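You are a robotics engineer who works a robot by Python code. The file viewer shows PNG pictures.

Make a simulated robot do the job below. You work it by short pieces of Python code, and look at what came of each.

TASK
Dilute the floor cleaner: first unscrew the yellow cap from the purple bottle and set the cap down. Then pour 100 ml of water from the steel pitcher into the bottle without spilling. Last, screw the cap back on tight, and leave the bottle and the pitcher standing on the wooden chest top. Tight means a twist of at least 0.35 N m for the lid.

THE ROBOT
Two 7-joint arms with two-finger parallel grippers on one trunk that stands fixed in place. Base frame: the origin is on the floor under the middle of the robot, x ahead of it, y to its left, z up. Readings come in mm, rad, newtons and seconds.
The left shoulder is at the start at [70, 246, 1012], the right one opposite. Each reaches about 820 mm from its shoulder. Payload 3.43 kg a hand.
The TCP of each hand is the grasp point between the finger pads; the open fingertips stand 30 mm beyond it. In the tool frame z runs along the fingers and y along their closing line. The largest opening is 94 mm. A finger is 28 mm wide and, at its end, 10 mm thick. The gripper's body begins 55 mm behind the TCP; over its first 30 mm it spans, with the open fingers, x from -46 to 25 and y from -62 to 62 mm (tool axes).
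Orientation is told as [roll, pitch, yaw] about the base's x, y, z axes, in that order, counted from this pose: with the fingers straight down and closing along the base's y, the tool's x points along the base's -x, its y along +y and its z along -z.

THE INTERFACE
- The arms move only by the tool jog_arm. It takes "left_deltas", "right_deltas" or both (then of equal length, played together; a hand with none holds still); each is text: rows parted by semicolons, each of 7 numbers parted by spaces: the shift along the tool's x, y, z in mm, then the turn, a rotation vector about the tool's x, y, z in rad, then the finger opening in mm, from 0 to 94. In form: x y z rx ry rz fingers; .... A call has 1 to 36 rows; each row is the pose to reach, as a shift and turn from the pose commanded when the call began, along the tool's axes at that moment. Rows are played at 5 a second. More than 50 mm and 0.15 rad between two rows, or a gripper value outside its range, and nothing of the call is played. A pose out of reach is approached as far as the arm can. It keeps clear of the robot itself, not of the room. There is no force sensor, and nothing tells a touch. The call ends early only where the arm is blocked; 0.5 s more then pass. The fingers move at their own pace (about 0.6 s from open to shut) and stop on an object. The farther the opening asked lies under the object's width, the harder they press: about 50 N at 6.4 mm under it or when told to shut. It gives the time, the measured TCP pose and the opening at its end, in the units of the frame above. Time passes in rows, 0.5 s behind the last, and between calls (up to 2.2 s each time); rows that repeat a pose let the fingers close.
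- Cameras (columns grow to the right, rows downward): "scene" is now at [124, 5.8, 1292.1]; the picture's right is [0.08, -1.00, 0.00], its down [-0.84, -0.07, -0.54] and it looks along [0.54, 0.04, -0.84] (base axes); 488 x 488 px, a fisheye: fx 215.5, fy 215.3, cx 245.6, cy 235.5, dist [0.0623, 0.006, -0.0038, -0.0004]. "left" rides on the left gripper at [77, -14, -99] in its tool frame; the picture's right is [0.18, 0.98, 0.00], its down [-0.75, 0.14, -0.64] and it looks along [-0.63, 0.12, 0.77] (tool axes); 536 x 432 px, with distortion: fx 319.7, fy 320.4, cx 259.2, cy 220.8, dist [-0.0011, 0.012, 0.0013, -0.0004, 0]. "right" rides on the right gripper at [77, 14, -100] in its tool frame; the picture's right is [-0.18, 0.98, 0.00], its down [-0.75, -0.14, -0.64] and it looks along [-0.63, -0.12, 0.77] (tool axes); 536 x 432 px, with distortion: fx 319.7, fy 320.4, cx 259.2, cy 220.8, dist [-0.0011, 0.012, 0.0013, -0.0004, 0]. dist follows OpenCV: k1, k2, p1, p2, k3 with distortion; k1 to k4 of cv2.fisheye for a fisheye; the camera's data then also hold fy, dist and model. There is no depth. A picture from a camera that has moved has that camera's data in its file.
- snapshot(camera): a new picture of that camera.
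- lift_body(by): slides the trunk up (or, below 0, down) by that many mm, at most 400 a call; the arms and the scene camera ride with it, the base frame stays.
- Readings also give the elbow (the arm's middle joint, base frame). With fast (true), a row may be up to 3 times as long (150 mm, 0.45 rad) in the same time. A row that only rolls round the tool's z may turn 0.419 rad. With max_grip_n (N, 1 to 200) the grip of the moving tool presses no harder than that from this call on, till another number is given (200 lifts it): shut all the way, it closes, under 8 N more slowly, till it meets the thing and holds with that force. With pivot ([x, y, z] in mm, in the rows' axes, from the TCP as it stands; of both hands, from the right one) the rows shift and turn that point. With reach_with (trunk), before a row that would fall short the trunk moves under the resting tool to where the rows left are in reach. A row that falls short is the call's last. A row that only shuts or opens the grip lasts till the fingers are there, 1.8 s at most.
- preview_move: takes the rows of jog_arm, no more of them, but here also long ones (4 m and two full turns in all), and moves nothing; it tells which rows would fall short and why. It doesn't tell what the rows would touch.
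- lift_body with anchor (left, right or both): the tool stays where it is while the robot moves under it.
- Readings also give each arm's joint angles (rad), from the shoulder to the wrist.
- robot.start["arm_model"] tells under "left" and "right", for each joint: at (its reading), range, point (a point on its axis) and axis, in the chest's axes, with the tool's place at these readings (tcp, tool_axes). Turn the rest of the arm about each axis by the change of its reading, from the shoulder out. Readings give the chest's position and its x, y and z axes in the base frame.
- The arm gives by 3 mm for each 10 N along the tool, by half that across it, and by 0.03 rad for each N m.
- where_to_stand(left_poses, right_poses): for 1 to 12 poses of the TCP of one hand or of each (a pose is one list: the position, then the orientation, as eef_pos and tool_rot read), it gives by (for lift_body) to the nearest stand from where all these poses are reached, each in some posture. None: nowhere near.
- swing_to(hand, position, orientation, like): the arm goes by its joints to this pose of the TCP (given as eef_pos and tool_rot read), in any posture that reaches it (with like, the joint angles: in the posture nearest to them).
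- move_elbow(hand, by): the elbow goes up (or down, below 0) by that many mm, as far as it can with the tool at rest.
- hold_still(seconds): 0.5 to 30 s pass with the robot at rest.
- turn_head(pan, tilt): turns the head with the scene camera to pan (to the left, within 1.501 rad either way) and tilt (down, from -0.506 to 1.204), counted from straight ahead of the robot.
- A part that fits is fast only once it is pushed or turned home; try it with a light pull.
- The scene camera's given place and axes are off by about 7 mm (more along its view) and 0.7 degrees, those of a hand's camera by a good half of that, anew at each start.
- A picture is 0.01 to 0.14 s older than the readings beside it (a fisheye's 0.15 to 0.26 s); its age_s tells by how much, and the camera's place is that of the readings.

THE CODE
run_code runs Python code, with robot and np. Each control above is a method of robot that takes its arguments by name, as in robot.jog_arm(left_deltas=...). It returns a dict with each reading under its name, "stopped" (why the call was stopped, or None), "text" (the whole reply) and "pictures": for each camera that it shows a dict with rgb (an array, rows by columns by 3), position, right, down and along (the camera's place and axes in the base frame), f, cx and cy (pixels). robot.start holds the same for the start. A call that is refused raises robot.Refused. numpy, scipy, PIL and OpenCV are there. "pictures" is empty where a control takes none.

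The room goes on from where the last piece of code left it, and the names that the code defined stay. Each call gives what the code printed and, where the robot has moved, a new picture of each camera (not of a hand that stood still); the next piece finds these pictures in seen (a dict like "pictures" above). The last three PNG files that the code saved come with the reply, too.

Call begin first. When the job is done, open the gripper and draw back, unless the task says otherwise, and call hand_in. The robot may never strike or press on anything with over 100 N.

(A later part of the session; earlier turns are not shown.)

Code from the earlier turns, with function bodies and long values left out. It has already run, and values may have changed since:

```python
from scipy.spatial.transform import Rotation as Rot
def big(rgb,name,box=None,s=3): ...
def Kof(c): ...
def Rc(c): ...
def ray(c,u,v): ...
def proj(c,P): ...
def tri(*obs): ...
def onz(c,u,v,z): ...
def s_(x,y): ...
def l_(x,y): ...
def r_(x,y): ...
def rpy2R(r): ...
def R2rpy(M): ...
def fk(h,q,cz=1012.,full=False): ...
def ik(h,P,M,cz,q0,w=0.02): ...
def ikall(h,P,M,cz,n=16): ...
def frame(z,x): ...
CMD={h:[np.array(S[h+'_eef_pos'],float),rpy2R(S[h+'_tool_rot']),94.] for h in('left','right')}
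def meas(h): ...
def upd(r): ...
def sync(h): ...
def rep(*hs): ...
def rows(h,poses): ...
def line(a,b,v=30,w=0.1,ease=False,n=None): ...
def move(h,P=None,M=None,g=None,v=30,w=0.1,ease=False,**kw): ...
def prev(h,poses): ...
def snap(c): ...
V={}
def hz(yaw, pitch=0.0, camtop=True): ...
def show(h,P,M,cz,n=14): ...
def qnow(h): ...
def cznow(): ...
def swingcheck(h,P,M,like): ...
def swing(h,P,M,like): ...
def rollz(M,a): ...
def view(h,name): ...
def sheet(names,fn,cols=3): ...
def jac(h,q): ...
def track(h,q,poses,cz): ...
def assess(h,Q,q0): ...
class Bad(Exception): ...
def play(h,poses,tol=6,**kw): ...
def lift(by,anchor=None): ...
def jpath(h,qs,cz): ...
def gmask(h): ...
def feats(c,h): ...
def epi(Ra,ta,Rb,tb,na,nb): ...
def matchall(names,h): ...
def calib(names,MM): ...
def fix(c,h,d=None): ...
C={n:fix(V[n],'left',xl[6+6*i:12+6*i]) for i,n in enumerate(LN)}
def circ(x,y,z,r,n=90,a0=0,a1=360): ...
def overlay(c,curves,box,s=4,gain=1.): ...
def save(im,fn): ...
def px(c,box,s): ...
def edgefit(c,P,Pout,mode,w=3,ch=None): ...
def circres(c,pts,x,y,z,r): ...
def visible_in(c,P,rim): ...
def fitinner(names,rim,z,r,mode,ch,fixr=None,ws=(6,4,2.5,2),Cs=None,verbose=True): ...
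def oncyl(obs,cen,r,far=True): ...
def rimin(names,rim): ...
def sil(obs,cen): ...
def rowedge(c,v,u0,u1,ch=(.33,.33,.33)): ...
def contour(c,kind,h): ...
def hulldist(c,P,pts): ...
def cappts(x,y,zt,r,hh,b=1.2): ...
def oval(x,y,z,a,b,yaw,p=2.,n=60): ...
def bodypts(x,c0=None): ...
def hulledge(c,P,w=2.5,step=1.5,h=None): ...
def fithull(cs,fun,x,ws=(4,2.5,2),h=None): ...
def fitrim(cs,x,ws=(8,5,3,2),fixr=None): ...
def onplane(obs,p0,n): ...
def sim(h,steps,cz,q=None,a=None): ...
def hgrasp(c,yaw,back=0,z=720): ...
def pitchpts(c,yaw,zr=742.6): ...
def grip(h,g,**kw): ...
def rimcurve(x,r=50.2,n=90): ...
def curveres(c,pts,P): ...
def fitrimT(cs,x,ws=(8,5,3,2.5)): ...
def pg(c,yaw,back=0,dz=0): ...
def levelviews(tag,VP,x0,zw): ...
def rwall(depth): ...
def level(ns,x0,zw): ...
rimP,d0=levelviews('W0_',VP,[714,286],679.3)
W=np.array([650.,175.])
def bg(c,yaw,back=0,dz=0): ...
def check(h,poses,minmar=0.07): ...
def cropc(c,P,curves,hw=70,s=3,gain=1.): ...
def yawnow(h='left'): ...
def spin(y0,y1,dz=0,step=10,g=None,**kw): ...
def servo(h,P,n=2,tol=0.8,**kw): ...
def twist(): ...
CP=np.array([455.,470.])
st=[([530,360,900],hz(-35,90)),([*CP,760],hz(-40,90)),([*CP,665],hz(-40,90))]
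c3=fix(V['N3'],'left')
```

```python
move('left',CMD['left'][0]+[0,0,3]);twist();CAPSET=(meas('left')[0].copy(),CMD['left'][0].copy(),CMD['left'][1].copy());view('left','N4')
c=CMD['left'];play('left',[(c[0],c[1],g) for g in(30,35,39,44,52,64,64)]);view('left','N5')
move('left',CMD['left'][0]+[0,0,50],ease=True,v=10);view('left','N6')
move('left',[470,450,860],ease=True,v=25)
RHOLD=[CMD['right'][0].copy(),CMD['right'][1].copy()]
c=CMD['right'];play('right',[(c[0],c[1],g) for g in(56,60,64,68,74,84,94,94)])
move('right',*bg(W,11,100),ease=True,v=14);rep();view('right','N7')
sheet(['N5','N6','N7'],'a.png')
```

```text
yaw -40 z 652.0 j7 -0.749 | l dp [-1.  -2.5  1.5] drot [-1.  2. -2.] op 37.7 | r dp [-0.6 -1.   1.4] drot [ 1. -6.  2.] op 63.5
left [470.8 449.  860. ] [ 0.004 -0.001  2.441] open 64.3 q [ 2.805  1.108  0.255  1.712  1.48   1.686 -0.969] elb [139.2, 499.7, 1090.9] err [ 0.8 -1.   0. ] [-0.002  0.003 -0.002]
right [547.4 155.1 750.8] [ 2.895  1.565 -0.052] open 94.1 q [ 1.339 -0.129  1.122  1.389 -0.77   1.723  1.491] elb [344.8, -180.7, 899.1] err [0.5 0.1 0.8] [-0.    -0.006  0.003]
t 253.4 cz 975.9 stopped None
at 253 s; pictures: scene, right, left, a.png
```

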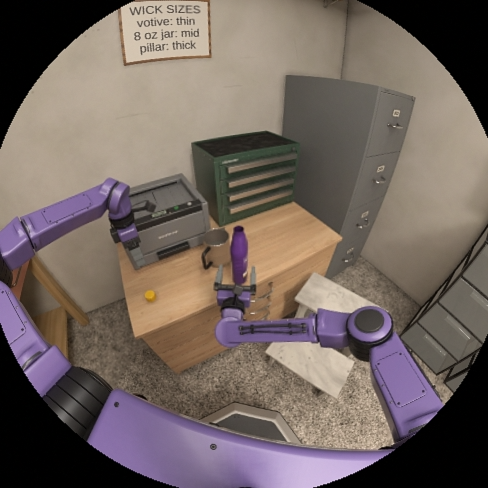

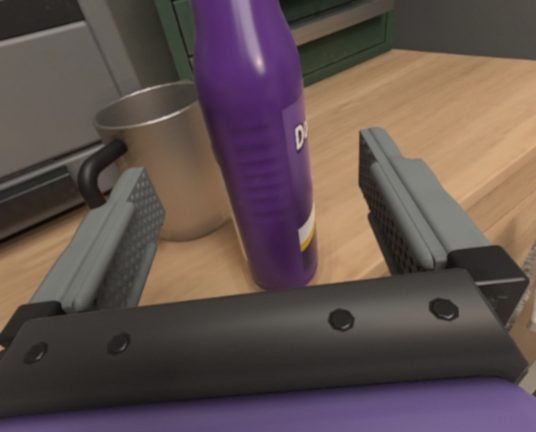

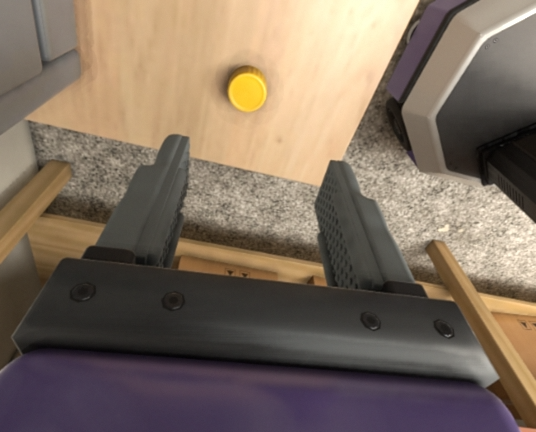

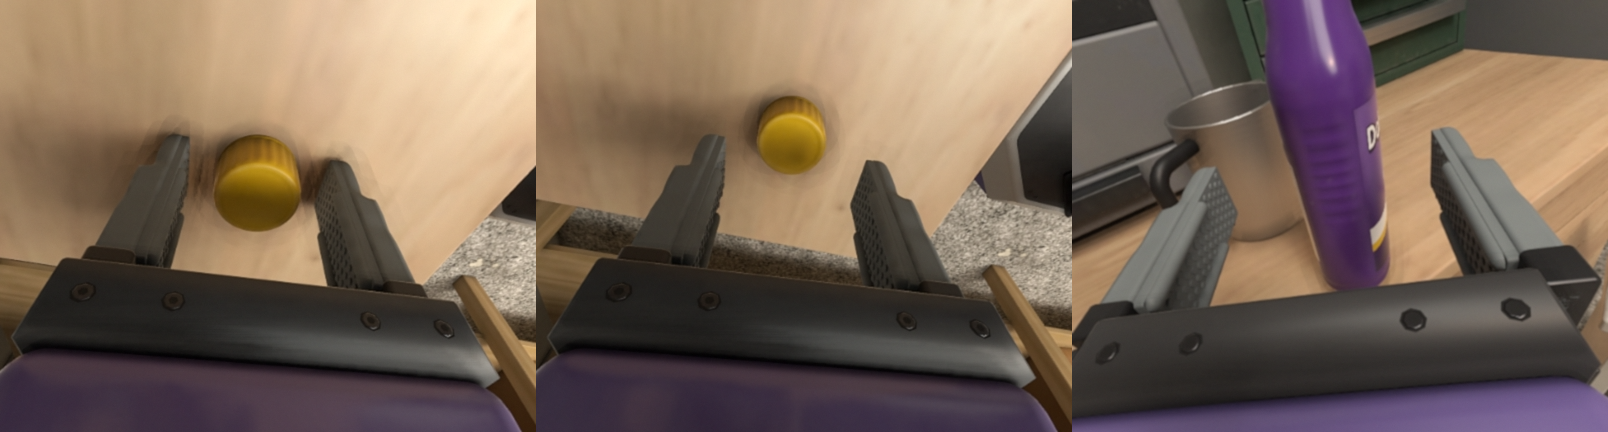

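```python
MO=np.array([652.5,175.,868.])
def obs(yaw,dist,pitch=-6,dzc=35):
    M=hz(yaw,pitch);y=np.radians(yaw);cam=MO+[-dist*np.cos(y),-dist*np.sin(y),dzc]
    return cam-M@[77,14,-100],M
for yw in(40,50):
    print(yw);sim('right',[([520,110,770],hz(15,0)),([510,50,840],hz(25,0)),obs(yw,225)],cznow())
TIP=np.array([27.,0,145.])
def pourpose(phi,th,tip,tipv=None):
    M=hz(phi,th);return np.array(tip)-M@(TIP if tipv is None else tipv),M
print('left')
for phi in(-30,):
    u=np.array([np.cos(np.radians(phi)),np.sin(np.radians(phi)),0])
    q,a=sim('left',[([560,330,960],hz(-25,55)),([600,205,930],hz(-30,35)),([560,300,900],hz(-20,25)),pg(rimP,-12,70,110),pg(rimP,-12,60,0),pg(rimP,-12),pg(rimP,-12,0,40),
      pourpose(-15,22,[740,290,850]),pourpose(-22,28,[700,255,925]),pourpose(phi,32,MO+[0,0,45]-u*30),pourpose(phi,38,MO+[0,0,12]),pourpose(phi,60,MO+[0,0,6])],cznow())
```

```text
40
[520 110 770] [ 1.44  0.06  1.09  1.71 -0.82  1.79  1.47] mar 0.32(j2) step 0.16 j6 1.74 sv 0.43 elb [ 356. -237.  924.]
[510  50 840] [ 1.63  0.41  1.11  2.08 -0.75  1.53  1.55] mar 0.44(j4) step 0.11 j6 1.53 sv 0.38 elb [ 347. -336.  978.]
[553. 110. 837.] [ 1.56  0.31  1.13  1.77 -0.91  1.09  1.92] mar 0.46(j4) step 0.14 j6 1.09 sv 0.38 elb [ 353. -310.  959.]
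50
[520 110 770] [ 1.44  0.06  1.09  1.71 -0.82  1.79  1.47] mar 0.32(j2) step 0.16 j6 1.74 sv 0.43 elb [ 356. -237.  924.]
[510  50 840] [ 1.63  0.41  1.11  2.08 -0.75  1.53  1.55] mar 0.44(j4) step 0.11 j6 1.53 sv 0.38 elb [ 347. -336.  978.]
[566.  94. 837.] [ 1.55  0.42  1.15  1.73 -1.11  0.81  2.24] mar 0.45(j4) step 0.14 j6 0.81 sv 0.28 elb [ 345. -339.  957.]
left
[560 330 960] [ 2.7   1.14  0.63  1.8   1.64  1.17 -0.29] mar 0.17(j1) step 0.10 j6 1.17 sv 0.30 elb [ 151.  501. 1090.]
[600 205 930] [2.45 0.99 0.72 1.95 1.46 0.51 0.32] mar 0.28(j1) step 0.13 j6 0.51 sv 0.18 elb [ 198.  478. 1096.]
[560 300 900] [2.59 1.49 0.54 2.17 0.88 0.55 0.53] mar 0.35(j4) step 0.16 j6 0.49 sv 0.16 elb [112. 533. 996.]
[570. 317. 826.] [ 2.01  1.39  0.63  2.1  -1.09  0.79  2.18] mar 0.33(j4) step 0.50 j6 0.43 sv 0.12 elb [142. 528. 984.]
[580. 314. 716.] [ 1.67  1.09  0.63  1.83 -1.35  1.16  2.35] mar 0.43(j4) step 0.10 j6 0.82 sv 0.27 elb [222. 494. 968.]
[638. 302. 716.] [ 1.63  0.91  0.68  1.63 -1.25  1.1   2.44] mar 0.56(j7) step 0.07 j6 1.10 sv 0.36 elb [263. 463. 965.]
[638. 302. 756.] [ 1.75  0.98  0.68  1.73 -1.19  1.02  2.4 ] mar 0.57(j7) step 0.06 j6 1.02 sv 0.34 elb [247. 477. 984.]
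[600. 327. 879.] [ 2.74  1.04  0.11  2.03 -0.15  0.29  2.01] mar 0.23(j1) step 0.28 j6 0.29 sv 0.22 elb [ 156.  495. 1101.]
[570. 308. 969.] [ 3.08  0.75 -0.06  2.06  0.13 -0.09  2.18] mar -0.12(j1) step 0.10 j6 0.02 sv 0.33 elb [ 112.  445. 1185.]
[508. 259. 967.] [ 3.26  0.69 -0.12  2.25  0.15 -0.18  2.21] mar -0.29(j1) step 0.06 j6 0.10 sv 0.38 elb [  74.  433. 1199.]
[539. 240. 948.] [ 3.05  0.56  0.02  2.12  0.2  -0.22  2.28] mar -0.23(j1) step 0.10 j6 0.19 sv 0.39 elb [ 123.  400. 1217.]
[569. 223. 986.] [ 2.9   0.16  0.05  1.72  0.37 -0.86  2.73] mar -0.08(j1) step 0.14 j6 0.25 sv 0.37 elb [ 166.  290. 1247.]
at 253 s; pictures: none, as the robot has not moved
```

```python
def uv_(phi): return np.array([np.cos(np.radians(phi)),np.sin(np.radians(phi)),0])
p0,m0=pg(rimP,-12,60,0)
for cz in(975,930):
  for q3 in(0.9,1.3):
    q,e=ik('left',p0,m0,cz,np.array([2.3-q3*.9,1.15,q3,1.85,-1.35,1.1,2.35]))
    for phi in (5,):
        u=uv_(phi);print(cz,q3,phi,q.round(2),fk('left',q,cz,True)[2][3].round(0))
        sim('left',[pg(rimP,-12),pg(rimP,-12,0,40),pourpose(5,15,[745,295,830]),pourpose(8,26,[670,280,890]),pourpose(phi,32,MO+[0,0,40]-u*25),pourpose(phi,38,MO+[0,0,12]),pourpose(phi,60,MO+[0,0,6])],cz,q,[p0,m0,94])
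def obs2(yaw,dist,roll,dzc=25,off=20):
    # line of sight along yaw to the mouth, which appears off deg from the tool's axis, camera rolled to the side
    y=np.radians(yaw);cam=MO+[-dist*np.cos(y),-dist*np.sin(y),dzc];s=(MO-cam)/np.linalg.norm(MO-cam)
    F=rollz(frame(s,[0,0,1]),roll);M=F@Rot.from_rotvec([0,np.radians(off),0]).as_matrix()
    return cam-M@[77,14,-100],M
for yw,ro in((75,0),(75,60),(75,-60),(85,90),(85,-90)):
    p,m=obs2(yw,215,ro);print(yw,ro,m[:,2],m[:,0]);sim('right',[([520,110,770],hz(15,0)),([510,30,840],hz(25,0)),(p,m)],cznow())
```

```text
975 0.9 5 [ 1.49  1.17  0.87  1.83 -1.37  1.04  2.32] [201. 505. 946.]
[638. 302. 716.] [ 1.48  1.    0.91  1.63 -1.29  0.99  2.4 ] mar 0.61(j7) step 0.07 j6 0.99 sv 0.32 elb [244. 477. 942.]
[638. 302. 756.] [ 1.58  1.07  0.92  1.73 -1.2   0.91  2.34] mar 0.62(j7) step 0.05 j6 0.91 sv 0.30 elb [229. 489. 958.]
[599. 282. 841.] [ 1.95  1.15  0.89  2.13 -0.28  1.14  1.52] mar 0.38(j4) step 0.21 j6 0.90 sv 0.30 elb [ 207.  500. 1010.]
[529. 260. 929.] [2.28 1.24 0.97 2.37 0.26 1.41 1.09] mar 0.14(j4) step 0.13 j6 1.16 sv 0.35 elb [ 170.  512. 1039.]
[491. 161. 962.] [2.34 0.93 1.14 2.37 0.52 1.6  1.14] mar 0.12(j4) step 0.08 j6 1.42 sv 0.38 elb [ 219.  461. 1102.]
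[522. 164. 948.] [2.27 0.89 1.15 2.23 0.64 1.53 1.07] mar 0.21(j4) step 0.07 j6 1.53 sv 0.45 elb [ 233.  454. 1097.]
[557. 167. 986.] [2.27 0.74 1.24 1.79 1.14 1.64 0.6 ] mar 0.30(j4) step 0.11 j6 1.52 sv 0.43 elb [ 255.  420. 1118.]
975 1.3 5 [ 1.16  1.24  1.26  1.83 -1.4   0.92  2.29] [177. 511. 919.]
[638. 302. 716.] [ 1.19  1.07  1.29  1.63 -1.33  0.84  2.34] mar 0.66(j7) step 0.07 j6 0.84 sv 0.28 elb [219. 487. 908.]
[638. 302. 756.] [ 1.26  1.14  1.31  1.73 -1.22  0.78  2.27] mar 0.68(j7) step 0.06 j6 0.78 sv 0.26 elb [207. 498. 924.]
[599. 282. 841.] [ 1.58  1.22  1.3   2.13 -0.28  1.15  1.35] mar 0.38(j4) step 0.22 j6 0.78 sv 0.26 elb [196. 508. 968.]
[529. 260. 929.] [1.85 1.29 1.42 2.37 0.18 1.5  0.95] mar 0.14(j4) step 0.12 j6 1.17 sv 0.37 elb [ 175.  516. 1000.]
[491. 161. 962.] [1.97 0.98 1.5  2.37 0.33 1.81 0.93] mar 0.12(j4) step 0.08 j6 1.52 sv 0.38 elb [ 242.  470. 1045.]
[522. 164. 948.] [1.92 0.94 1.51 2.23 0.44 1.74 0.87] mar 0.21(j4) step 0.07 j6 1.74 sv 0.45 elb [ 253.  463. 1040.]
[557. 167. 986.] [1.99 0.77 1.57 1.79 0.86 1.89 0.49] mar 0.30(j4) step 0.10 j6 1.75 sv 0.45 elb [ 278.  427. 1068.]
930 0.9 5 [ 1.59  1.28  0.9   1.94 -1.27  0.92  2.26] [176. 517. 913.]
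[638. 302. 716.] [ 1.58  1.09  0.93  1.74 -1.19  0.89  2.33] mar 0.60(j4) step 0.07 j6 0.89 sv 0.30 elb [226. 491. 913.]
[638. 302. 756.] [ 1.67  1.15  0.95  1.82 -1.08  0.81  2.26] mar 0.69(j7) step 0.05 j6 0.81 sv 0.27 elb [211. 501. 927.]
[599. 282. 841.] [ 2.08  1.17  0.89  2.16 -0.12  1.13  1.42] mar 0.35(j4) step 0.22 j6 0.81 sv 0.28 elb [196. 504. 980.]
[529. 260. 929.] [2.41 1.22 0.99 2.34 0.41 1.42 1.  ] mar 0.18(j4) step 0.14 j6 1.14 sv 0.35 elb [ 164.  509. 1011.]
[491. 161. 962.] [2.46 0.91 1.16 2.31 0.68 1.59 1.06] mar 0.17(j4) step 0.08 j6 1.44 sv 0.40 elb [ 205.  458. 1077.]
[522. 164. 948.] [2.38 0.87 1.16 2.17 0.77 1.53 0.99] mar 0.27(j4) step 0.07 j6 1.53 sv 0.46 elb [ 221.  450. 1073.]
[557. 167. 986.] [2.36 0.69 1.22 1.69 1.22 1.69 0.52] mar 0.36(j4) step 0.11 j6 1.53 sv 0.42 elb [ 246.  409. 1095.]
930 1.3 5 [ 1.23  1.33  1.31  1.94 -1.27  0.82  2.22] [159. 520. 890.]
[638. 302. 716.] [ 1.26  1.15  1.33  1.74 -1.2   0.76  2.25] mar 0.60(j4) step 0.07 j6 0.76 sv 0.26 elb [205. 499. 879.]
[638. 302. 756.] [ 1.33  1.21  1.35  1.82 -1.06  0.7   2.16] mar 0.69(j4) step 0.07 j6 0.70 sv 0.24 elb [194. 507. 893.]
[599. 282. 841.] [ 1.69  1.24  1.32  2.16 -0.14  1.16  1.24] mar 0.35(j4) step 0.23 j6 0.70 sv 0.24 elb [191. 511. 937.]
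[529. 260. 929.] [1.96 1.27 1.45 2.34 0.31 1.55 0.86] mar 0.18(j4) step 0.12 j6 1.18 sv 0.36 elb [176. 514. 970.]
[491. 161. 962.] [2.08 0.96 1.53 2.31 0.46 1.83 0.86] mar 0.17(j4) step 0.08 j6 1.57 sv 0.40 elb [ 236.  467. 1022.]
[522. 164. 948.] [2.03 0.92 1.53 2.17 0.55 1.77 0.8 ] mar 0.27(j4) step 0.07 j6 1.77 sv 0.48 elb [ 249.  459. 1017.]
[557. 167. 986.] [2.09 0.73 1.56 1.69 0.91 1.94 0.41] mar 0.36(j4) step 0.11 j6 1.78 sv 0.43 elb [ 274.  417. 1048.]
75 0 [0.252 0.94  0.231] [-0.06  -0.223  0.973]
[520 110 770] [ 1.44  0.06  1.09  1.71 -0.82  1.79  1.47] mar 0.32(j2) step 0.16 j6 1.74 sv 0.43 elb [ 356. -237.  924.]
[510  30 840] [ 1.64  0.47  1.08  2.12 -0.77  1.51  1.58] mar 0.39(j4) step 0.11 j6 1.51 sv 0.37 elb [ 340. -355.  982.]
[613.  82. 841.] [ 1.59  0.27  0.97  1.21 -2.16  1.04  3.36] mar -0.35(j7) step 0.26 j6 0.73 sv 0.24 elb [ 356. -299.  964.]
75 60 [0.533 0.844 0.061] [ 0.712 -0.486  0.506]
[520 110 770] [ 1.44  0.06  1.09  1.71 -0.82  1.79  1.47] mar 0.32(j2) step 0.16 j6 1.74 sv 0.43 elb [ 356. -237.  924.]
[510  30 840] [ 1.64  0.47  1.08  2.12 -0.77  1.51  1.58] mar 0.39(j4) step 0.11 j6 1.51 sv 0.37 elb [ 340. -355.  982.]
[589.  92. 872.] [ 1.12  0.49  1.78  1.65 -0.8   0.13  2.95] mar 0.06(j7) step 0.12 j6 0.13 sv 0.18 elb [ 315. -356.  865.]
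75 -60 [-0.039  0.997  0.061] [-0.86  -0.065  0.506]
[520 110 770] [ 1.44  0.06  1.09  1.71 -0.82  1.79  1.47] mar 0.32(j2) step 0.16 j6 1.74 sv 0.43 elb [ 356. -237.  924.]
[510  30 840] [ 1.64  0.47  1.08  2.12 -0.77  1.51  1.58] mar 0.39(j4) step 0.11 j6 1.51 sv 0.37 elb [ 340. -355.  982.]
[652.  73. 848.] [ 1.55 -0.05  0.66  0.5  -2.56  1.53  2.78] mar 0.22(j7) step 0.16 j6 0.90 sv 0.11 elb [ 358. -214.  947.]
85 90 [ 0.422  0.9   -0.109] [ 0.907 -0.42   0.04 ]
[520 110 770] [ 1.44  0.06  1.09  1.71 -0.82  1.79  1.47] mar 0.32(j2) step 0.16 j6 1.74 sv 0.43 elb [ 356. -237.  924.]
[510  30 840] [ 1.64  0.47  1.08  2.12 -0.77  1.51  1.58] mar 0.39(j4) step 0.11 j6 1.51 sv 0.37 elb [ 340. -355.  982.]
[606.  85. 893.] [ 1.53  0.5   1.45  1.55  0.42 -0.1   2.69] mar 0.31(j7) step 0.10 j6 0.01 sv 0.25 elb [ 338. -360.  962.]
85 -90 [-0.259  0.96  -0.109] [-0.966 -0.257  0.04 ]
[520 110 770] [ 1.44  0.06  1.09  1.71 -0.82  1.79  1.47] mar 0.32(j2) step 0.16 j6 1.74 sv 0.43 elb [ 356. -237.  924.]
[510  30 840] [ 1.64  0.47  1.08  2.12 -0.77  1.51  1.58] mar 0.39(j4) step 0.11 j6 1.51 sv 0.37 elb [ 340. -355.  982.]
[682.  75. 865.] [ 1.56 -0.16  0.58  0.25 -2.81  1.83  2.39] mar 0.05(j5) step 0.30 j6 0.99 sv 0.02 elb [ 353. -186.  949.]
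at 253 s; pictures: none, as the robot has not moved
```

```python
sim('right',[([520,110,770],hz(15,0)),([510,40,840],hz(28,0)),obs(58,225)],cznow())
move('right',[520,110,770],hz(15,0),ease=True,v=20)
move('right',[510,40,840],hz(28,0),g=8,ease=True,v=20);upd(robot.hold_still(seconds=.5));view('right','M0')
move('right',*obs(58,225),ease=True,v=15,w=.06);upd(robot.hold_still(seconds=.5));view('right','M1');rep('right')
st=[([560,330,980],hz(-15,65)),([625,185,945],hz(-5,62)),([570,200,930],hz(5,32))]
sim('left',st,cznow())
big(V['M1']['rgb'],'a.png',(150,10,330,170),5)
```

```text
[520 110 770] [ 1.44  0.06  1.09  1.71 -0.82  1.79  1.47] mar 0.32(j2) step 0.16 j6 1.74 sv 0.43 elb [ 356. -237.  924.]
[510  40 840] [ 1.64  0.47  1.08  2.1  -0.76  1.43  1.61] mar 0.41(j4) step 0.10 j6 1.43 sv 0.38 elb [ 340. -354.  982.]
[578.  83. 837.] [ 1.53  0.46  1.17  1.64 -1.44  0.64  2.64] mar 0.36(j7) step 0.19 j6 0.64 sv 0.21 elb [ 340. -352.  953.]
right [578.   82.9 837.3] [3.126 1.467 0.996] open 8.8 q [ 1.536  0.466  1.171  1.651 -1.428  0.639  2.63 ] elb [340.7, -353.2, 954.7] err [-0.4  0.1  0.4] [-0.002 -0.001 -0.001]
t 261.4 cz 973.6 stopped None
[560 330 980] [ 2.69  0.96  0.64  1.68  1.65  1.39 -0.19] mar 0.16(j1) step 0.12 j6 1.39 sv 0.30 elb [ 171.  472. 1127.]
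[625 185 945] [2.41 0.54 0.79 1.54 1.66 1.17 0.36] mar 0.29(j1) step 0.10 j6 1.17 sv 0.33 elb [ 258.  377. 1153.]
[570 200 930] [2.66 0.65 0.57 2.16 0.71 0.99 1.51] mar 0.31(j1) step 0.22 j6 0.92 sv 0.30 elb [ 204.  409. 1174.]
at 261 s; pictures: scene, right, a.png
```

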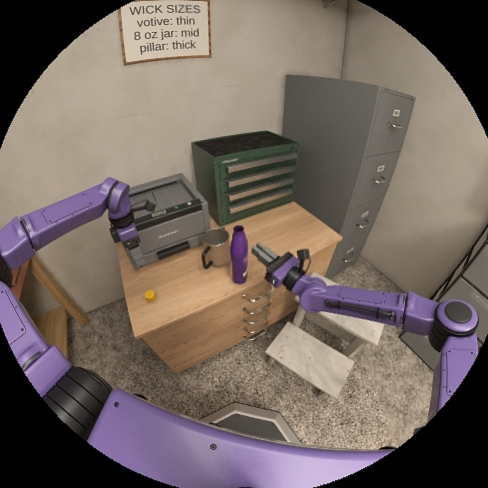

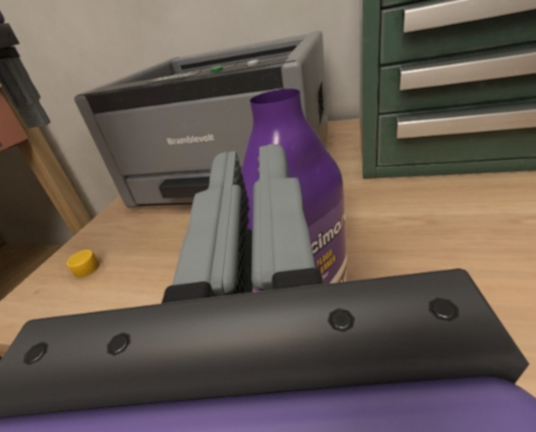

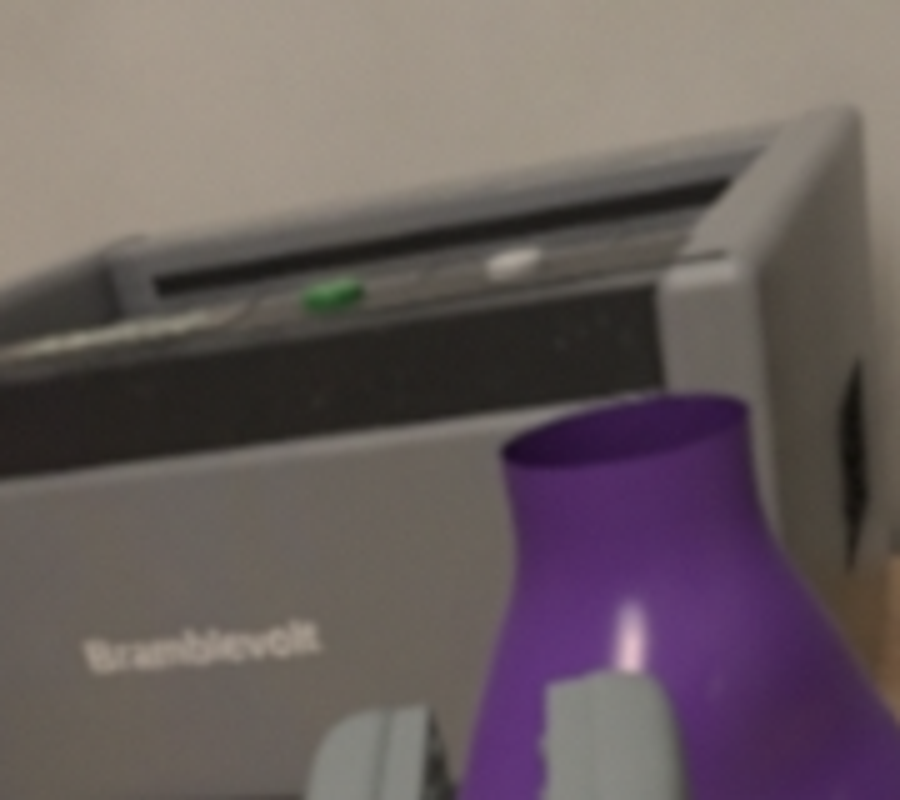

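```python
ns=[]
for i,(p,m) in enumerate(st):
    move('left',p,m,g=94,ease=True,v=22,w=.07)
    if i: upd(robot.hold_still(seconds=.5));n='M%d'%(i+1);view('left',n);C[n]=fix(V[n],'left');ns.append(n)
rep('left')
C['M1']=fix(V['M1'],'right');C['M0']=fix(V['M0'],'right')
m1=px(C['M1'],(150,10),5)
def oncol(obs_,cen):
    o,d=ray(*obs_);t=((cen[:2]-o[:2])@d[:2])/(d[:2]@d[:2]);return o+d*t
a,b=oncol(m1(502,452),MO),oncol(m1(748,406),MO);print(a,b,np.linalg.norm(a-b),(a+b)/2)
mouth=np.array([*MO[:2],(a[2]+b[2])/2,np.linalg.norm(a-b)/2])
save(np.hstack([cropc(C[n],mouth[:3],[circ(*mouth,30)],50,4,1.3) for n in ns+['M0','M1']]),'a.png')
```

```text
left [570.8 196.8 932.4] [ 0.004  1.007 -3.051] open 94.1 q [2.662 0.635 0.564 2.154 0.73  0.983 1.517] elb [203.9, 404.2, 1179.1] err [ 0.8 -3.2  2.4] [-0.003  0.005 -0.   ]
t 271.3 cz 976.3 stopped None
[638.212 182.432 853.636] [666.217 165.043 853.622] 32.96468817266921 [652.215 173.738 853.629]
at 271 s; pictures: scene, left, a.png
```

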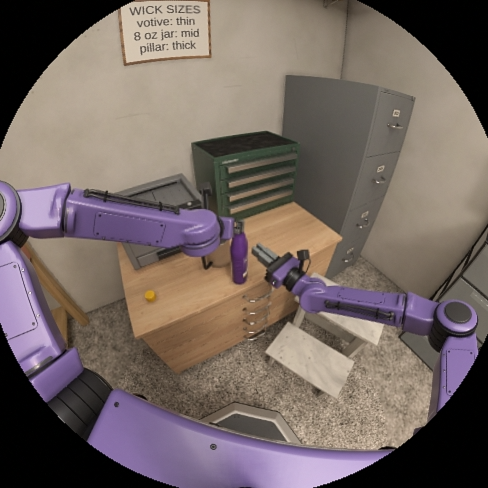

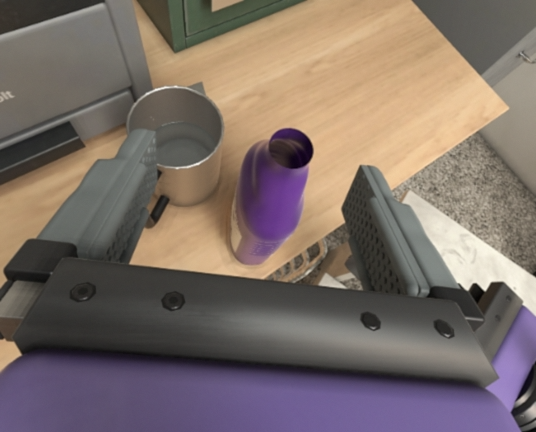

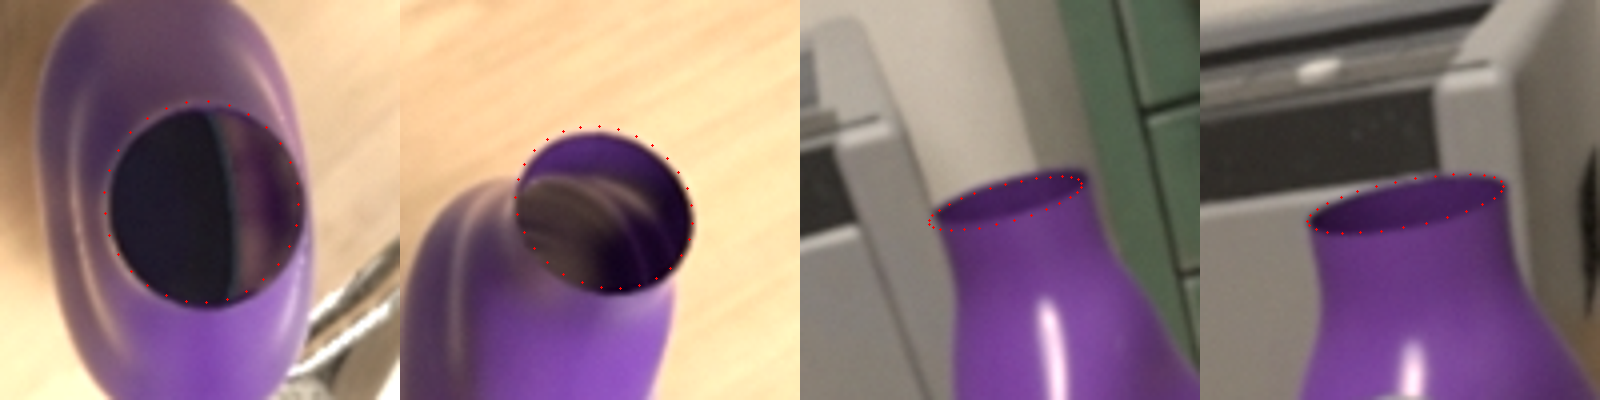

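```python
mL=fithull([C['M2'],C['M3']],lambda x:circ(*x,60),[651.5,174.2,853.3,16.4],ws=(3,2,1.5))
for n in('M2','M3'): fithull([C[n]],lambda x:circ(x[0],x[1],853.3,x[2],60),[651.5,174.2,16.4],ws=(3,2,1.5))
def spoutyaw(c,rim,guess):
    return
sp=tri((C['W0_2'],281.3,79.5),(C['M3'],202.5,81.5));print(sp,np.degrees(np.arctan2(*(sp[0]-rimP[:3])[1::-1])))
X=onz(C['W0_2'],281.3,79.5,741.5);print(X,np.degrees(np.arctan2(*(X-rimP[:3])[1::-1])))
st=[([555,310,900],hz(5,20)),(pg(rimP,-12,65,90)[0],hz(-4,0)),pg(rimP,-12,55,0)]
sim('left',st,cznow());
```

```text
[651.667 174.041 852.84   16.675] med 0.22
[651.64  173.956  16.657] med 0.1
[651.379 174.796  16.584] med 0.1
(array([781. , 272.3, 738.8]), [0.6, 0.6]) -11.449777417422554
[779.2 273.1 741.5] -11.078363154534324
[555 310 900] [2.8  1.04 0.18 2.3  0.06 0.96 1.64] mar 0.17(j1) step 0.15 j6 0.96 sv 0.28 elb [ 148.  493. 1110.]
[575. 315. 806.] [ 2.12  1.13  0.39  2.09 -1.02  1.18  2.11] mar 0.19(j1) step 0.25 j6 0.97 sv 0.25 elb [ 198.  503. 1023.]
[584. 313. 716.] [ 1.8   0.96  0.44  1.81 -1.31  1.27  2.39] mar 0.45(j4) step 0.10 j6 1.18 sv 0.31 elb [248. 476. 989.]
at 271 s; pictures: none, as the robot has not moved
```

```python
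MO=np.array([651.6,174.1,853.2]);PY=-11.2
move('left',*st[0],g=50,ease=True,v=20,w=.07)
move('left',*st[1],ease=True,v=18,w=.05)
move('left',*pg(rimP,PY,55,0),ease=True,v=18,w=.05);rep('left')
upd(robot.move_elbow(hand='left',by=-55));servo('left',pg(rimP,PY,55,-0.5)[0]);rep('left')
view('left','P0');save(overlay(fix(V['P0'],'left'),pitchpts(rimP,PY),(150,20,370,290),3),'a.png')
phi=-12;u=uv_(phi)
CARRY=[pg(rimP,PY,0,25),pourpose(3,15,[750,295,815]),pourpose(5,26,[680,280,880]),pourpose(-4,30,MO+[-35,25,45]),pourpose(phi,34,MO+[0,0,32]-u*10)]
sim('left',[pg(rimP,PY)]+CARRY+[pourpose(phi,38,MO+[0,0,12]),pourpose(phi,60,MO+[0,0,6])],cznow());
```

```text
left [585.5 309.2 717.4] [ 0.534  1.568 -2.807] open 50.4 q [ 1.801  0.96   0.447  1.833 -1.288  1.278  2.358] elb [247.8, 475.8, 986.7] err [ 1.4 -2.4  1.4] [-0.001  0.003 -0.004]
t 278.6 cz 973.4 stopped None
left [583.  310.9 715.6] [ 0.231  1.569 -3.106] open 50.4 q [ 1.424  1.169  0.946  1.82  -1.354  1.035  2.292] elb [201.9, 503.2, 939.1] err [-1.  -3.2  1.4] [-0.     0.002  0.   ]
t 280.8 cz 977.6 stopped None
[638. 301. 716.] [ 1.42  1.01  0.98  1.63 -1.28  0.98  2.36] mar 0.64(j7) step 0.09 j6 0.98 sv 0.32 elb [240. 478. 936.]
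[638. 301. 741.] [ 1.48  1.06  0.99  1.7  -1.23  0.93  2.32] mar 0.66(j7) step 0.03 j6 0.93 sv 0.31 elb [232. 486. 947.]
[603. 287. 826.] [ 1.84  1.18  0.96  2.09 -0.32  1.07  1.54] mar 0.42(j4) step 0.24 j6 0.91 sv 0.31 elb [204. 504. 997.]
[538. 268. 919.] [2.17 1.3  1.04 2.35 0.25 1.3  1.05] mar 0.17(j4) step 0.13 j6 1.07 sv 0.34 elb [ 163.  518. 1023.]
[478. 209. 947.] [2.28 1.3  1.12 2.51 0.48 1.38 0.94] mar 0.00(j4) step 0.07 j6 1.31 sv 0.35 elb [ 158.  518. 1036.]
[509. 204. 944.] [2.24 1.26 1.14 2.36 0.7  1.17 0.78] mar 0.04(j4) step 0.11 j6 1.17 sv 0.34 elb [ 166.  514. 1038.]
[524. 201. 933.] [2.22 1.19 1.13 2.28 0.77 1.17 0.75] mar 0.19(j4) step 0.04 j6 1.17 sv 0.35 elb [ 182.  506. 1047.]
[558. 194. 971.] [2.28 0.89 1.18 1.84 1.27 1.46 0.3 ] mar 0.25(j4) step 0.11 j6 1.18 sv 0.36 elb [ 232.  453. 1102.]
at 281 s; pictures: scene, left, a.png
```

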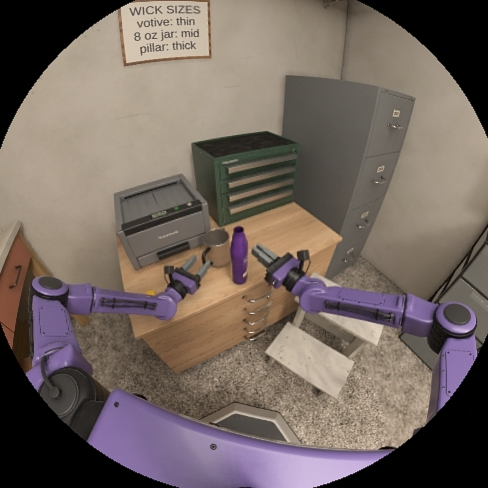

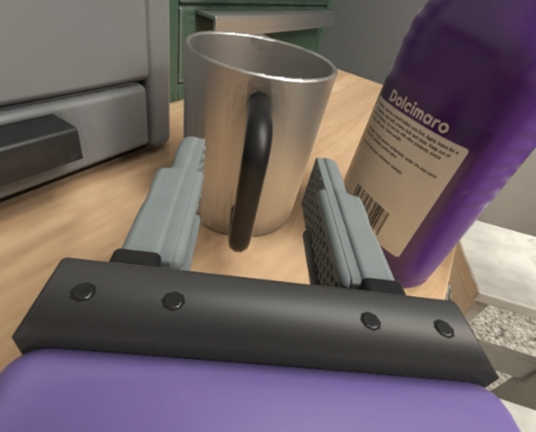

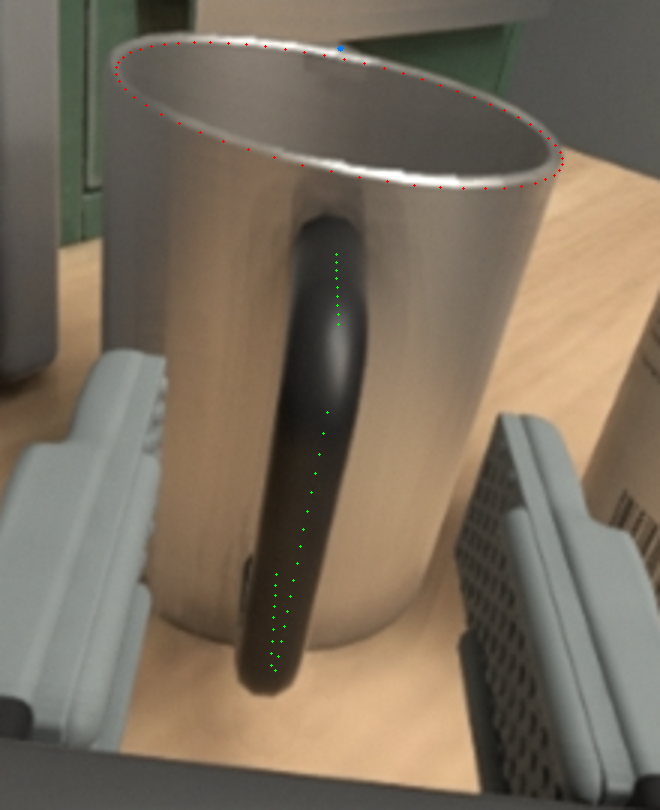

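```python
from scipy.spatial import cKDTree
CMD['left'][0]=CMD['left'][0]+[-0.5,-2.5,1.0]
# pitcher cloud in its own frame: origin rim centre, x to the spout, z up
pc_=[circ(0,0,-d,51.3-d*.012,72) for d in range(0,125,4)]+[circ(0,0,-124,r_,36) for r_ in(10,25,40)]
beak=[np.array([66.2,0,0])*(1-s)+s*np.array(e) for e in([50,12,0],[50,-12,0],[51,0,-26]) for s in np.linspace(0,1,10)]
PCL=np.vstack(pc_+[np.array(beak)])
INH={'o':np.array([27.,0,79.]),'R':np.array([[0,0,1.],[0,-1,0],[1,0,0]])}  # pitcher frame in tool frame
def pitch_world(P,M): return P+M@INH['o'],M@INH['R']
def bottlecloud(c,yaw=9):
    o=[oval(c[0],c[1],z,49.5,30,yaw,2.6,80) for z in range(620,787,4)]
    for z in range(788,854,2):
        s=np.clip((z-786)/(842-786),0,1);s=s*s*(3-2*s)*.5+s*.5;o.append(oval(c[0],c[1],z,49.5+(16.7-49.5)*s,30+(16.7-30)*s,yaw,2.3,80))
    o.append(circ(c[0],c[1],c[2],16.7,80));return np.vstack(o)
BT=cKDTree(bottlecloud(MO))
def clear(P,M):
    o,Rm=pitch_world(P,M);X=PCL@Rm.T+o
    low=X[X[:,2]<850];pr=(((low[:,:2]-[795,349])@[-.72,-.69])[low[:,1]-349>(low[:,0]-795)*0.97].min() if len(low) and (low[:,1]-349>(low[:,0]-795)*0.97).any() else 999)
    Pr,Mr=meas('right');Y=(X-Pr)@Mr
    d1=np.linalg.norm(np.maximum(np.abs(Y-[0,0,-12])-[14,25,43],0),axis=1).min();d2=np.linalg.norm(np.maximum(np.abs(Y-[25,0,-110])-[80,65,55],0),axis=1).min()
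    return np.array([BT.query(X)[0].min(),pr,min(d1,d2),X[:,2].min()-620])
def pathclear(steps,a):
    for p,m in steps:
        b=(p,m,0);print(np.round(p),'bottle/printer/right hand/top',np.min([clear(x,y) for x,y,_ in line(a,b,5,.02)],axis=0).round(0));a=b
CARRY=[pg(rimP,PY,0,25),pourpose(3,16,[765,298,815]),pourpose(5,27,[735,290,900]),pourpose(-6,32,MO+[5,30,48]),pourpose(phi,35,MO+[0,0,30])]
full=CARRY+[pourpose(phi,38,MO+[0,0,12]-u*2),pourpose(phi,52,MO+[0,0,7]-u*2),pourpose(phi,60,MO+[0,0,7]-u*2)]
sim('left',[pg(rimP,PY)]+full,cznow());pathclear(full,(*pg(rimP,PY),0))
def vol(th,lip=49.0,H=120.5):
    xs=np.linspace(-48.9,48.9,400)[:,None];zs=np.linspace(0,H,600)[None];rr=48.95-zs*1.25/63.2
    wd=2*np.sqrt(np.maximum(rr**2-xs**2,0));return (wd*(zs>=(lip-xs)*np.tan(np.radians(th)))).sum()*(97.8/399)*(H/599)/1000
def voll(d,H=120.5):
    zs=np.linspace(d,H,200);return np.pi*((48.95-zs*1.25/63.2)**2).mean()*(H-d)/1000
V0=voll(63.0);print(V0)
for th in range(42,63,1): print(th,round(V0-vol(th),1),round(V0-vol(th,66.2),1),end=' | ')
```

```text
[638. 301. 716.] [ 1.42  1.01  0.98  1.63 -1.28  0.98  2.36] mar 0.64(j7) step 0.09 j6 0.98 sv 0.32 elb [240. 478. 936.]
[638. 301. 741.] [ 1.48  1.06  0.99  1.7  -1.23  0.93  2.32] mar 0.66(j7) step 0.03 j6 0.93 sv 0.31 elb [232. 486. 947.]
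[618. 290. 829.] [ 1.87  1.14  0.95  2.04 -0.26  1.02  1.55] mar 0.48(j4) step 0.26 j6 0.89 sv 0.31 elb [ 212.  499. 1003.]
[594. 278. 942.] [2.22 1.16 1.01 2.12 0.43 1.17 1.03] mar 0.39(j4) step 0.15 j6 1.02 sv 0.34 elb [ 190.  501. 1049.]
[520. 218. 955.] [2.33 1.23 1.06 2.34 0.63 1.22 0.87] mar 0.17(j4) step 0.06 j6 1.17 sv 0.36 elb [ 168.  511. 1050.]
[520. 202. 944.] [2.3  1.21 1.06 2.31 0.75 1.13 0.8 ] mar 0.18(j4) step 0.06 j6 1.13 sv 0.34 elb [ 173.  508. 1052.]
[522. 202. 933.] [2.29 1.19 1.06 2.29 0.79 1.14 0.77] mar 0.22(j4) step 0.04 j6 1.14 sv 0.35 elb [ 179.  505. 1054.]
[542. 197. 958.] [2.33 1.   1.11 2.03 1.16 1.3  0.48] mar 0.26(j4) step 0.14 j6 1.16 sv 0.36 elb [ 208.  476. 1092.]
[556. 194. 972.] [2.33 0.88 1.12 1.85 1.32 1.42 0.31] mar 0.53(j4) step 0.09 j6 1.33 sv 0.41 elb [ 227.  452. 1110.]
[638. 301. 741.] bottle/printer/right hand/top [ 37.  50. 172.   4.]
[618. 290. 829.] bottle/printer/right hand/top [ 37.  50. 158.  27.]
[594. 278. 942.] bottle/printer/right hand/top [ 31.  56. 114.  84.]
[520. 218. 955.] bottle/printer/right hand/top [ 22. 113.  45. 177.]
[520. 202. 944.] bottle/printer/right hand/top [ 19. 219.  23. 171.]
[522. 202. 933.] bottle/printer/right hand/top [  6. 224.  21. 157.]
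[542. 197. 958.] bottle/printer/right hand/top [  4. 224.  21. 159.]
[556. 194. 972.] bottle/printer/right hand/top [  5. 232.  25. 179.]
401.3580677019023
42 -139.5 -27.7 | 43 -128.3 -12.7 | 44 -116.7 2.8 | 45 -104.8 18.8 | 46 -92.4 35.3 | 47 -79.7 52.4 | 48 -66.5 69.9 | 49 -52.7 87.5 | 50 -38.5 104.8 | 51 -23.7 122.0 | 52 -8.3 138.8 | 53 7.5 155.3 | 54 23.5 171.3 | 55 39.4 186.9 | 56 55.2 202.1 | 57 70.9 216.7 | 58 86.4 230.9 | 59 101.7 244.6 | 60 116.8 257.7 | 61 131.6 270.4 | 62 146.1 282.5 |
at 281 s; pictures: none, as the robot has not moved
```

```python
move('right',CMD['right'][0]-uv_(58)*15,ease=True,v=8)
PC=rimP[:2]+[0.2,1.0]
move('left',*pg(PC,PY,15,-1),g=30,ease=True,v=10);rep('left')
grip('left',24)
move('left',*pg(PC,PY,-2.5,-1),ease=True,v=3);rep('left');view('left','P1')
grip('left',0);upd(robot.hold_still(seconds=.5));rep('left');view('left','P2')
move('left',CMD['left'][0]+[0,0,25],ease=True,v=4);rep('left');view('left','P3');view('right','P3r')
def rimtool(n,x0):
    c=fix(V[n],'left');P,M=V[n]['tool'];F=M@INH['R']
    ct={**c,'position':(c['position']-P)@F,'right':c['right']@F,'down':c['down']@F,'along':c['along']@F}
    return fitrimT([ct],x0,ws=(8,5,3,2.5)),ct
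x0=[78,0,27,0,0]
for n in('G6','G7','G10','P2','P3'): print(n,end=' ');x_,ct=rimtool(n,x0)
save(np.hstack([overlay(V[n],[],(130,0,400,290),2) for n in('P1','P2','P3')]),'a.png')
```

```text
left [623.9 303.5 714.3] [ 0.302  1.569 -3.035] open 30.2 q [ 1.431  1.051  0.963  1.684 -1.295  1.     2.344] elb [229.4, 486.5, 940.9] err [ 0.3 -1.3 -0.7] [-0.     0.002  0.   ]
t 283.7 cz 977.6 stopped None
left [639.7 302.2 714.7] [ 0.87   1.569 -2.469] open 24.5 q [ 1.433  1.004  0.969  1.625 -1.278  0.984  2.37 ] elb [241.6, 474.2, 935.5] err [-1.   0.8 -0.3] [-0.001  0.001 -0.002]
t 286.5 cz 977.6 stopped None
left [640.6 301.  714.4] [-2.916  1.571  0.027] open 17.7 q [ 1.433  1.002  0.969  1.621 -1.281  0.984  2.374] elb [243.9, 475.5, 935.5] err [-0.1 -0.4 -0.6] [-0.     0.    -0.003]
t 287.9 cz 977.6 stopped None
left [639.9 301.9 740. ] [ 0.503  1.564 -2.835] open 17.7 q [ 1.497  1.052  0.969  1.693 -1.218  0.929  2.335] elb [231.2, 489.1, 948.1] err [-0.8  0.5  0. ] [-0.002  0.006 -0.001]
t 291.1 cz 977.8 stopped None
G6 rim [78.053 -1.167 30.295] tilt deg [0.054 0.194] 0.21
G7 rim [80.946  0.225 26.744] tilt deg [0.13  0.357] 0.24
G10 rim [79.303 -0.917 25.219] tilt deg [0.03  3.003] 0.21
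P2 rim [78.    -1.121 29.3  ] tilt deg [-0.189  0.269] 0.3
P3 rim [78.946 -0.89  28.354] tilt deg [0.067 0.413] 0.21
at 291 s; pictures: scene, right, left, a.png
```

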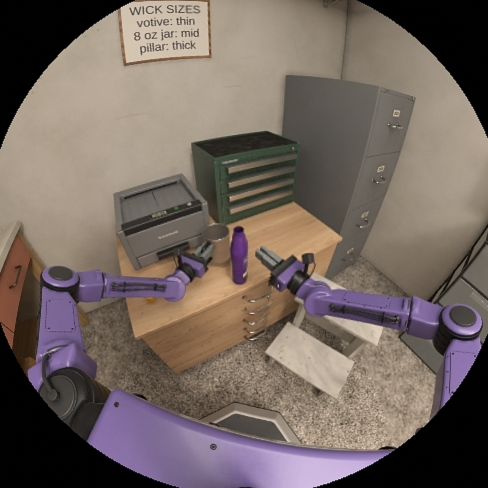

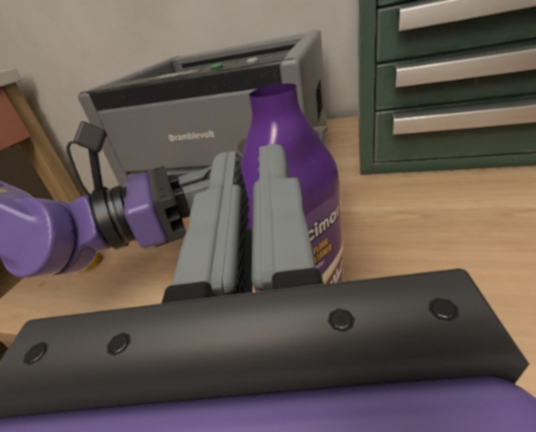

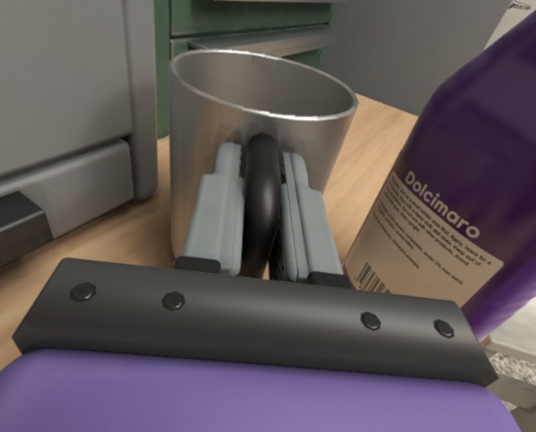

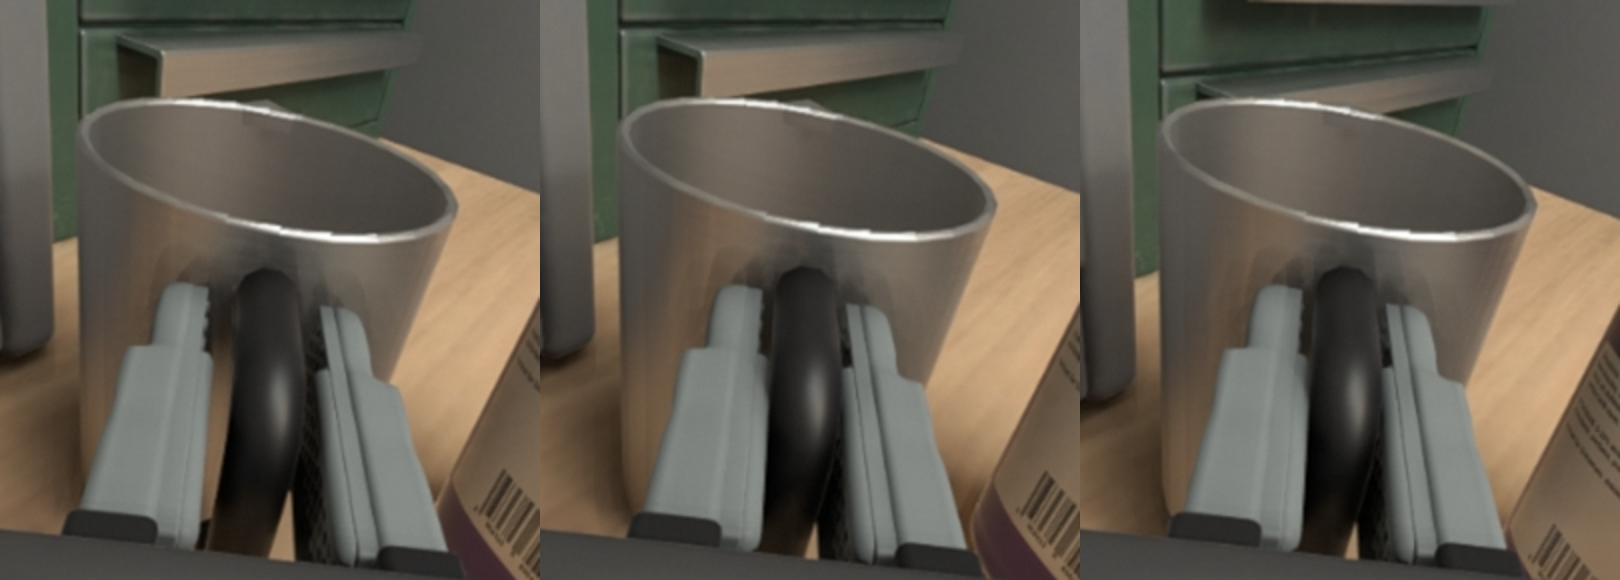

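```python
move('left',*CARRY[1],ease=True,v=9,w=.035);view('left','P4');x_,ct=rimtool('P4',x_)
assert abs(np.degrees(x_[4]))<6
move('left',*CARRY[2],ease=True,v=9,w=.035);upd(robot.hold_still(seconds=1));view('left','P5');x_,ct=rimtool('P5',x_);rep('left');view('right','P5r')
save(overlay(ct,[rimcurve(x_)],(140,10,400,200),4,1.2),'a.png')
```

```text
rim [79.735  0.083 27.883] tilt deg [-0.139  1.463] 0.35
rim [81.212 -1.022 24.021] tilt deg [-0.349  1.445] 0.51
left [594.6 278.9 942. ] [ 0.01   1.091 -3.05 ] open 17.7 q [2.183 1.169 1.047 2.117 0.424 1.171 1.018] elb [186.8, 503.0, 1047.8] err [0.5 1.2 0.2] [-0.005  0.008 -0.005]
t 300.7 cz 982.4 stopped None
at 301 s; pictures: scene, left, a.png
```

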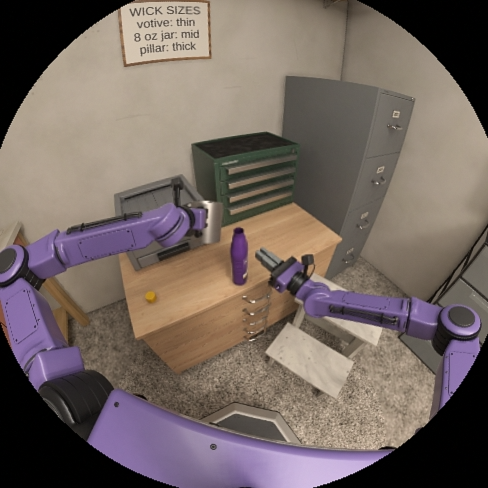

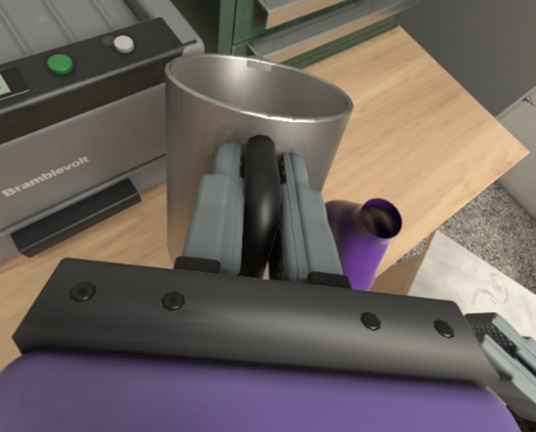

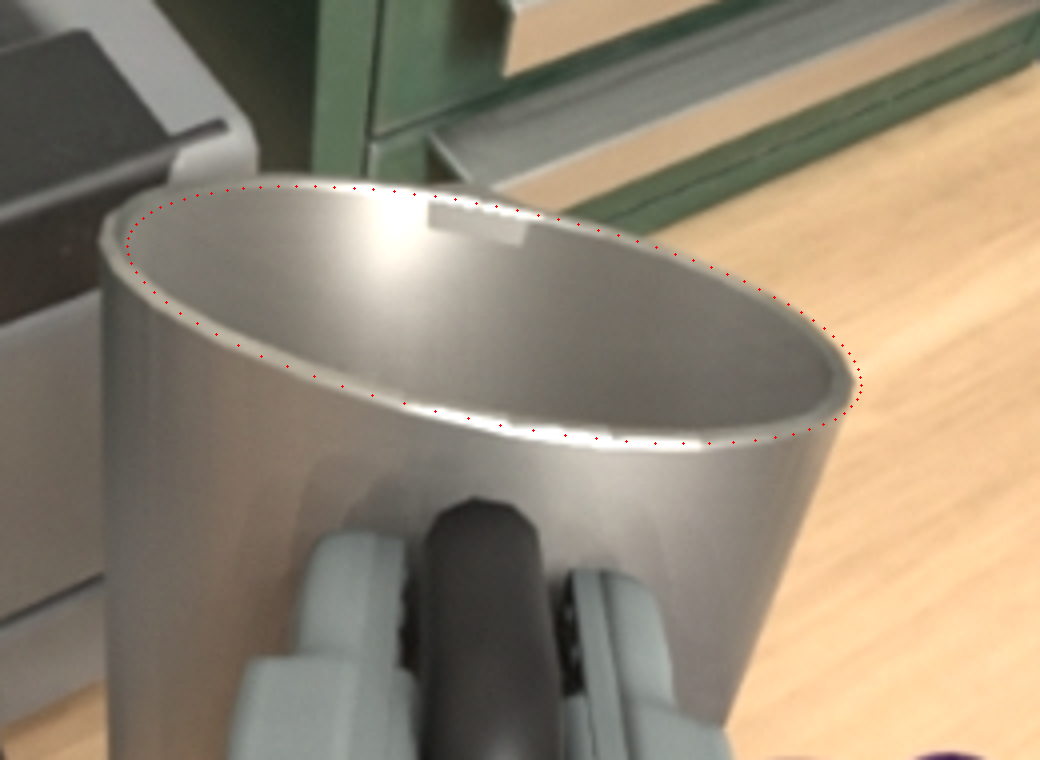

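```python
TIP=np.array([24.5,0,145.5])
move('left',*pourpose(-6,31,MO+[5,30,50]),ease=True,v=9,w=.035)
move('left',*pourpose(phi,33,MO+[0,0,32]),ease=True,v=6,w=.03);upd(robot.hold_still(seconds=1));rep()
view('left','Q0');view('right','Q0r');V['Q0s']=snap('scene')
def tipnow(): P,M=meas('left');return P+M@TIP
def both(nl,nr,fn='a.png',extra=[]):
    cl_,cr_=fix(V[nl],'left'),fix(V[nr],'right');P,M=V[nl]['tool'];cur=[circ(*MO,16.6,24),np.array([P+M@TIP])]+extra
    save(np.hstack([overlay(cl_,cur,(190,0,330,140),5,1.2),overlay(cr_,cur,(195,0,335,140),5,1.3)]),fn)
both('Q0','Q0r')
```

```text
left [518.8 203.9 943.9] [0.007 0.99  2.937] open 17.7 q [2.264 1.236 1.084 2.339 0.686 1.126 0.826] elb [170.6, 508.4, 1049.8] err [-0.4  1.7  0. ] [-0.003  0.006 -0.001]
right [571.8  70.4 836.3] [3.132 1.465 0.999] open 8.8 q [ 1.508  0.515  1.178  1.689 -1.464  0.642  2.623] elb [335.8, -367.6, 954.4] err [ 1.4  0.3 -0.6] [ 0.    -0.001 -0.004]
t 307.6 cz 982.4 stopped None
at 308 s; pictures: scene, left, a.png
```

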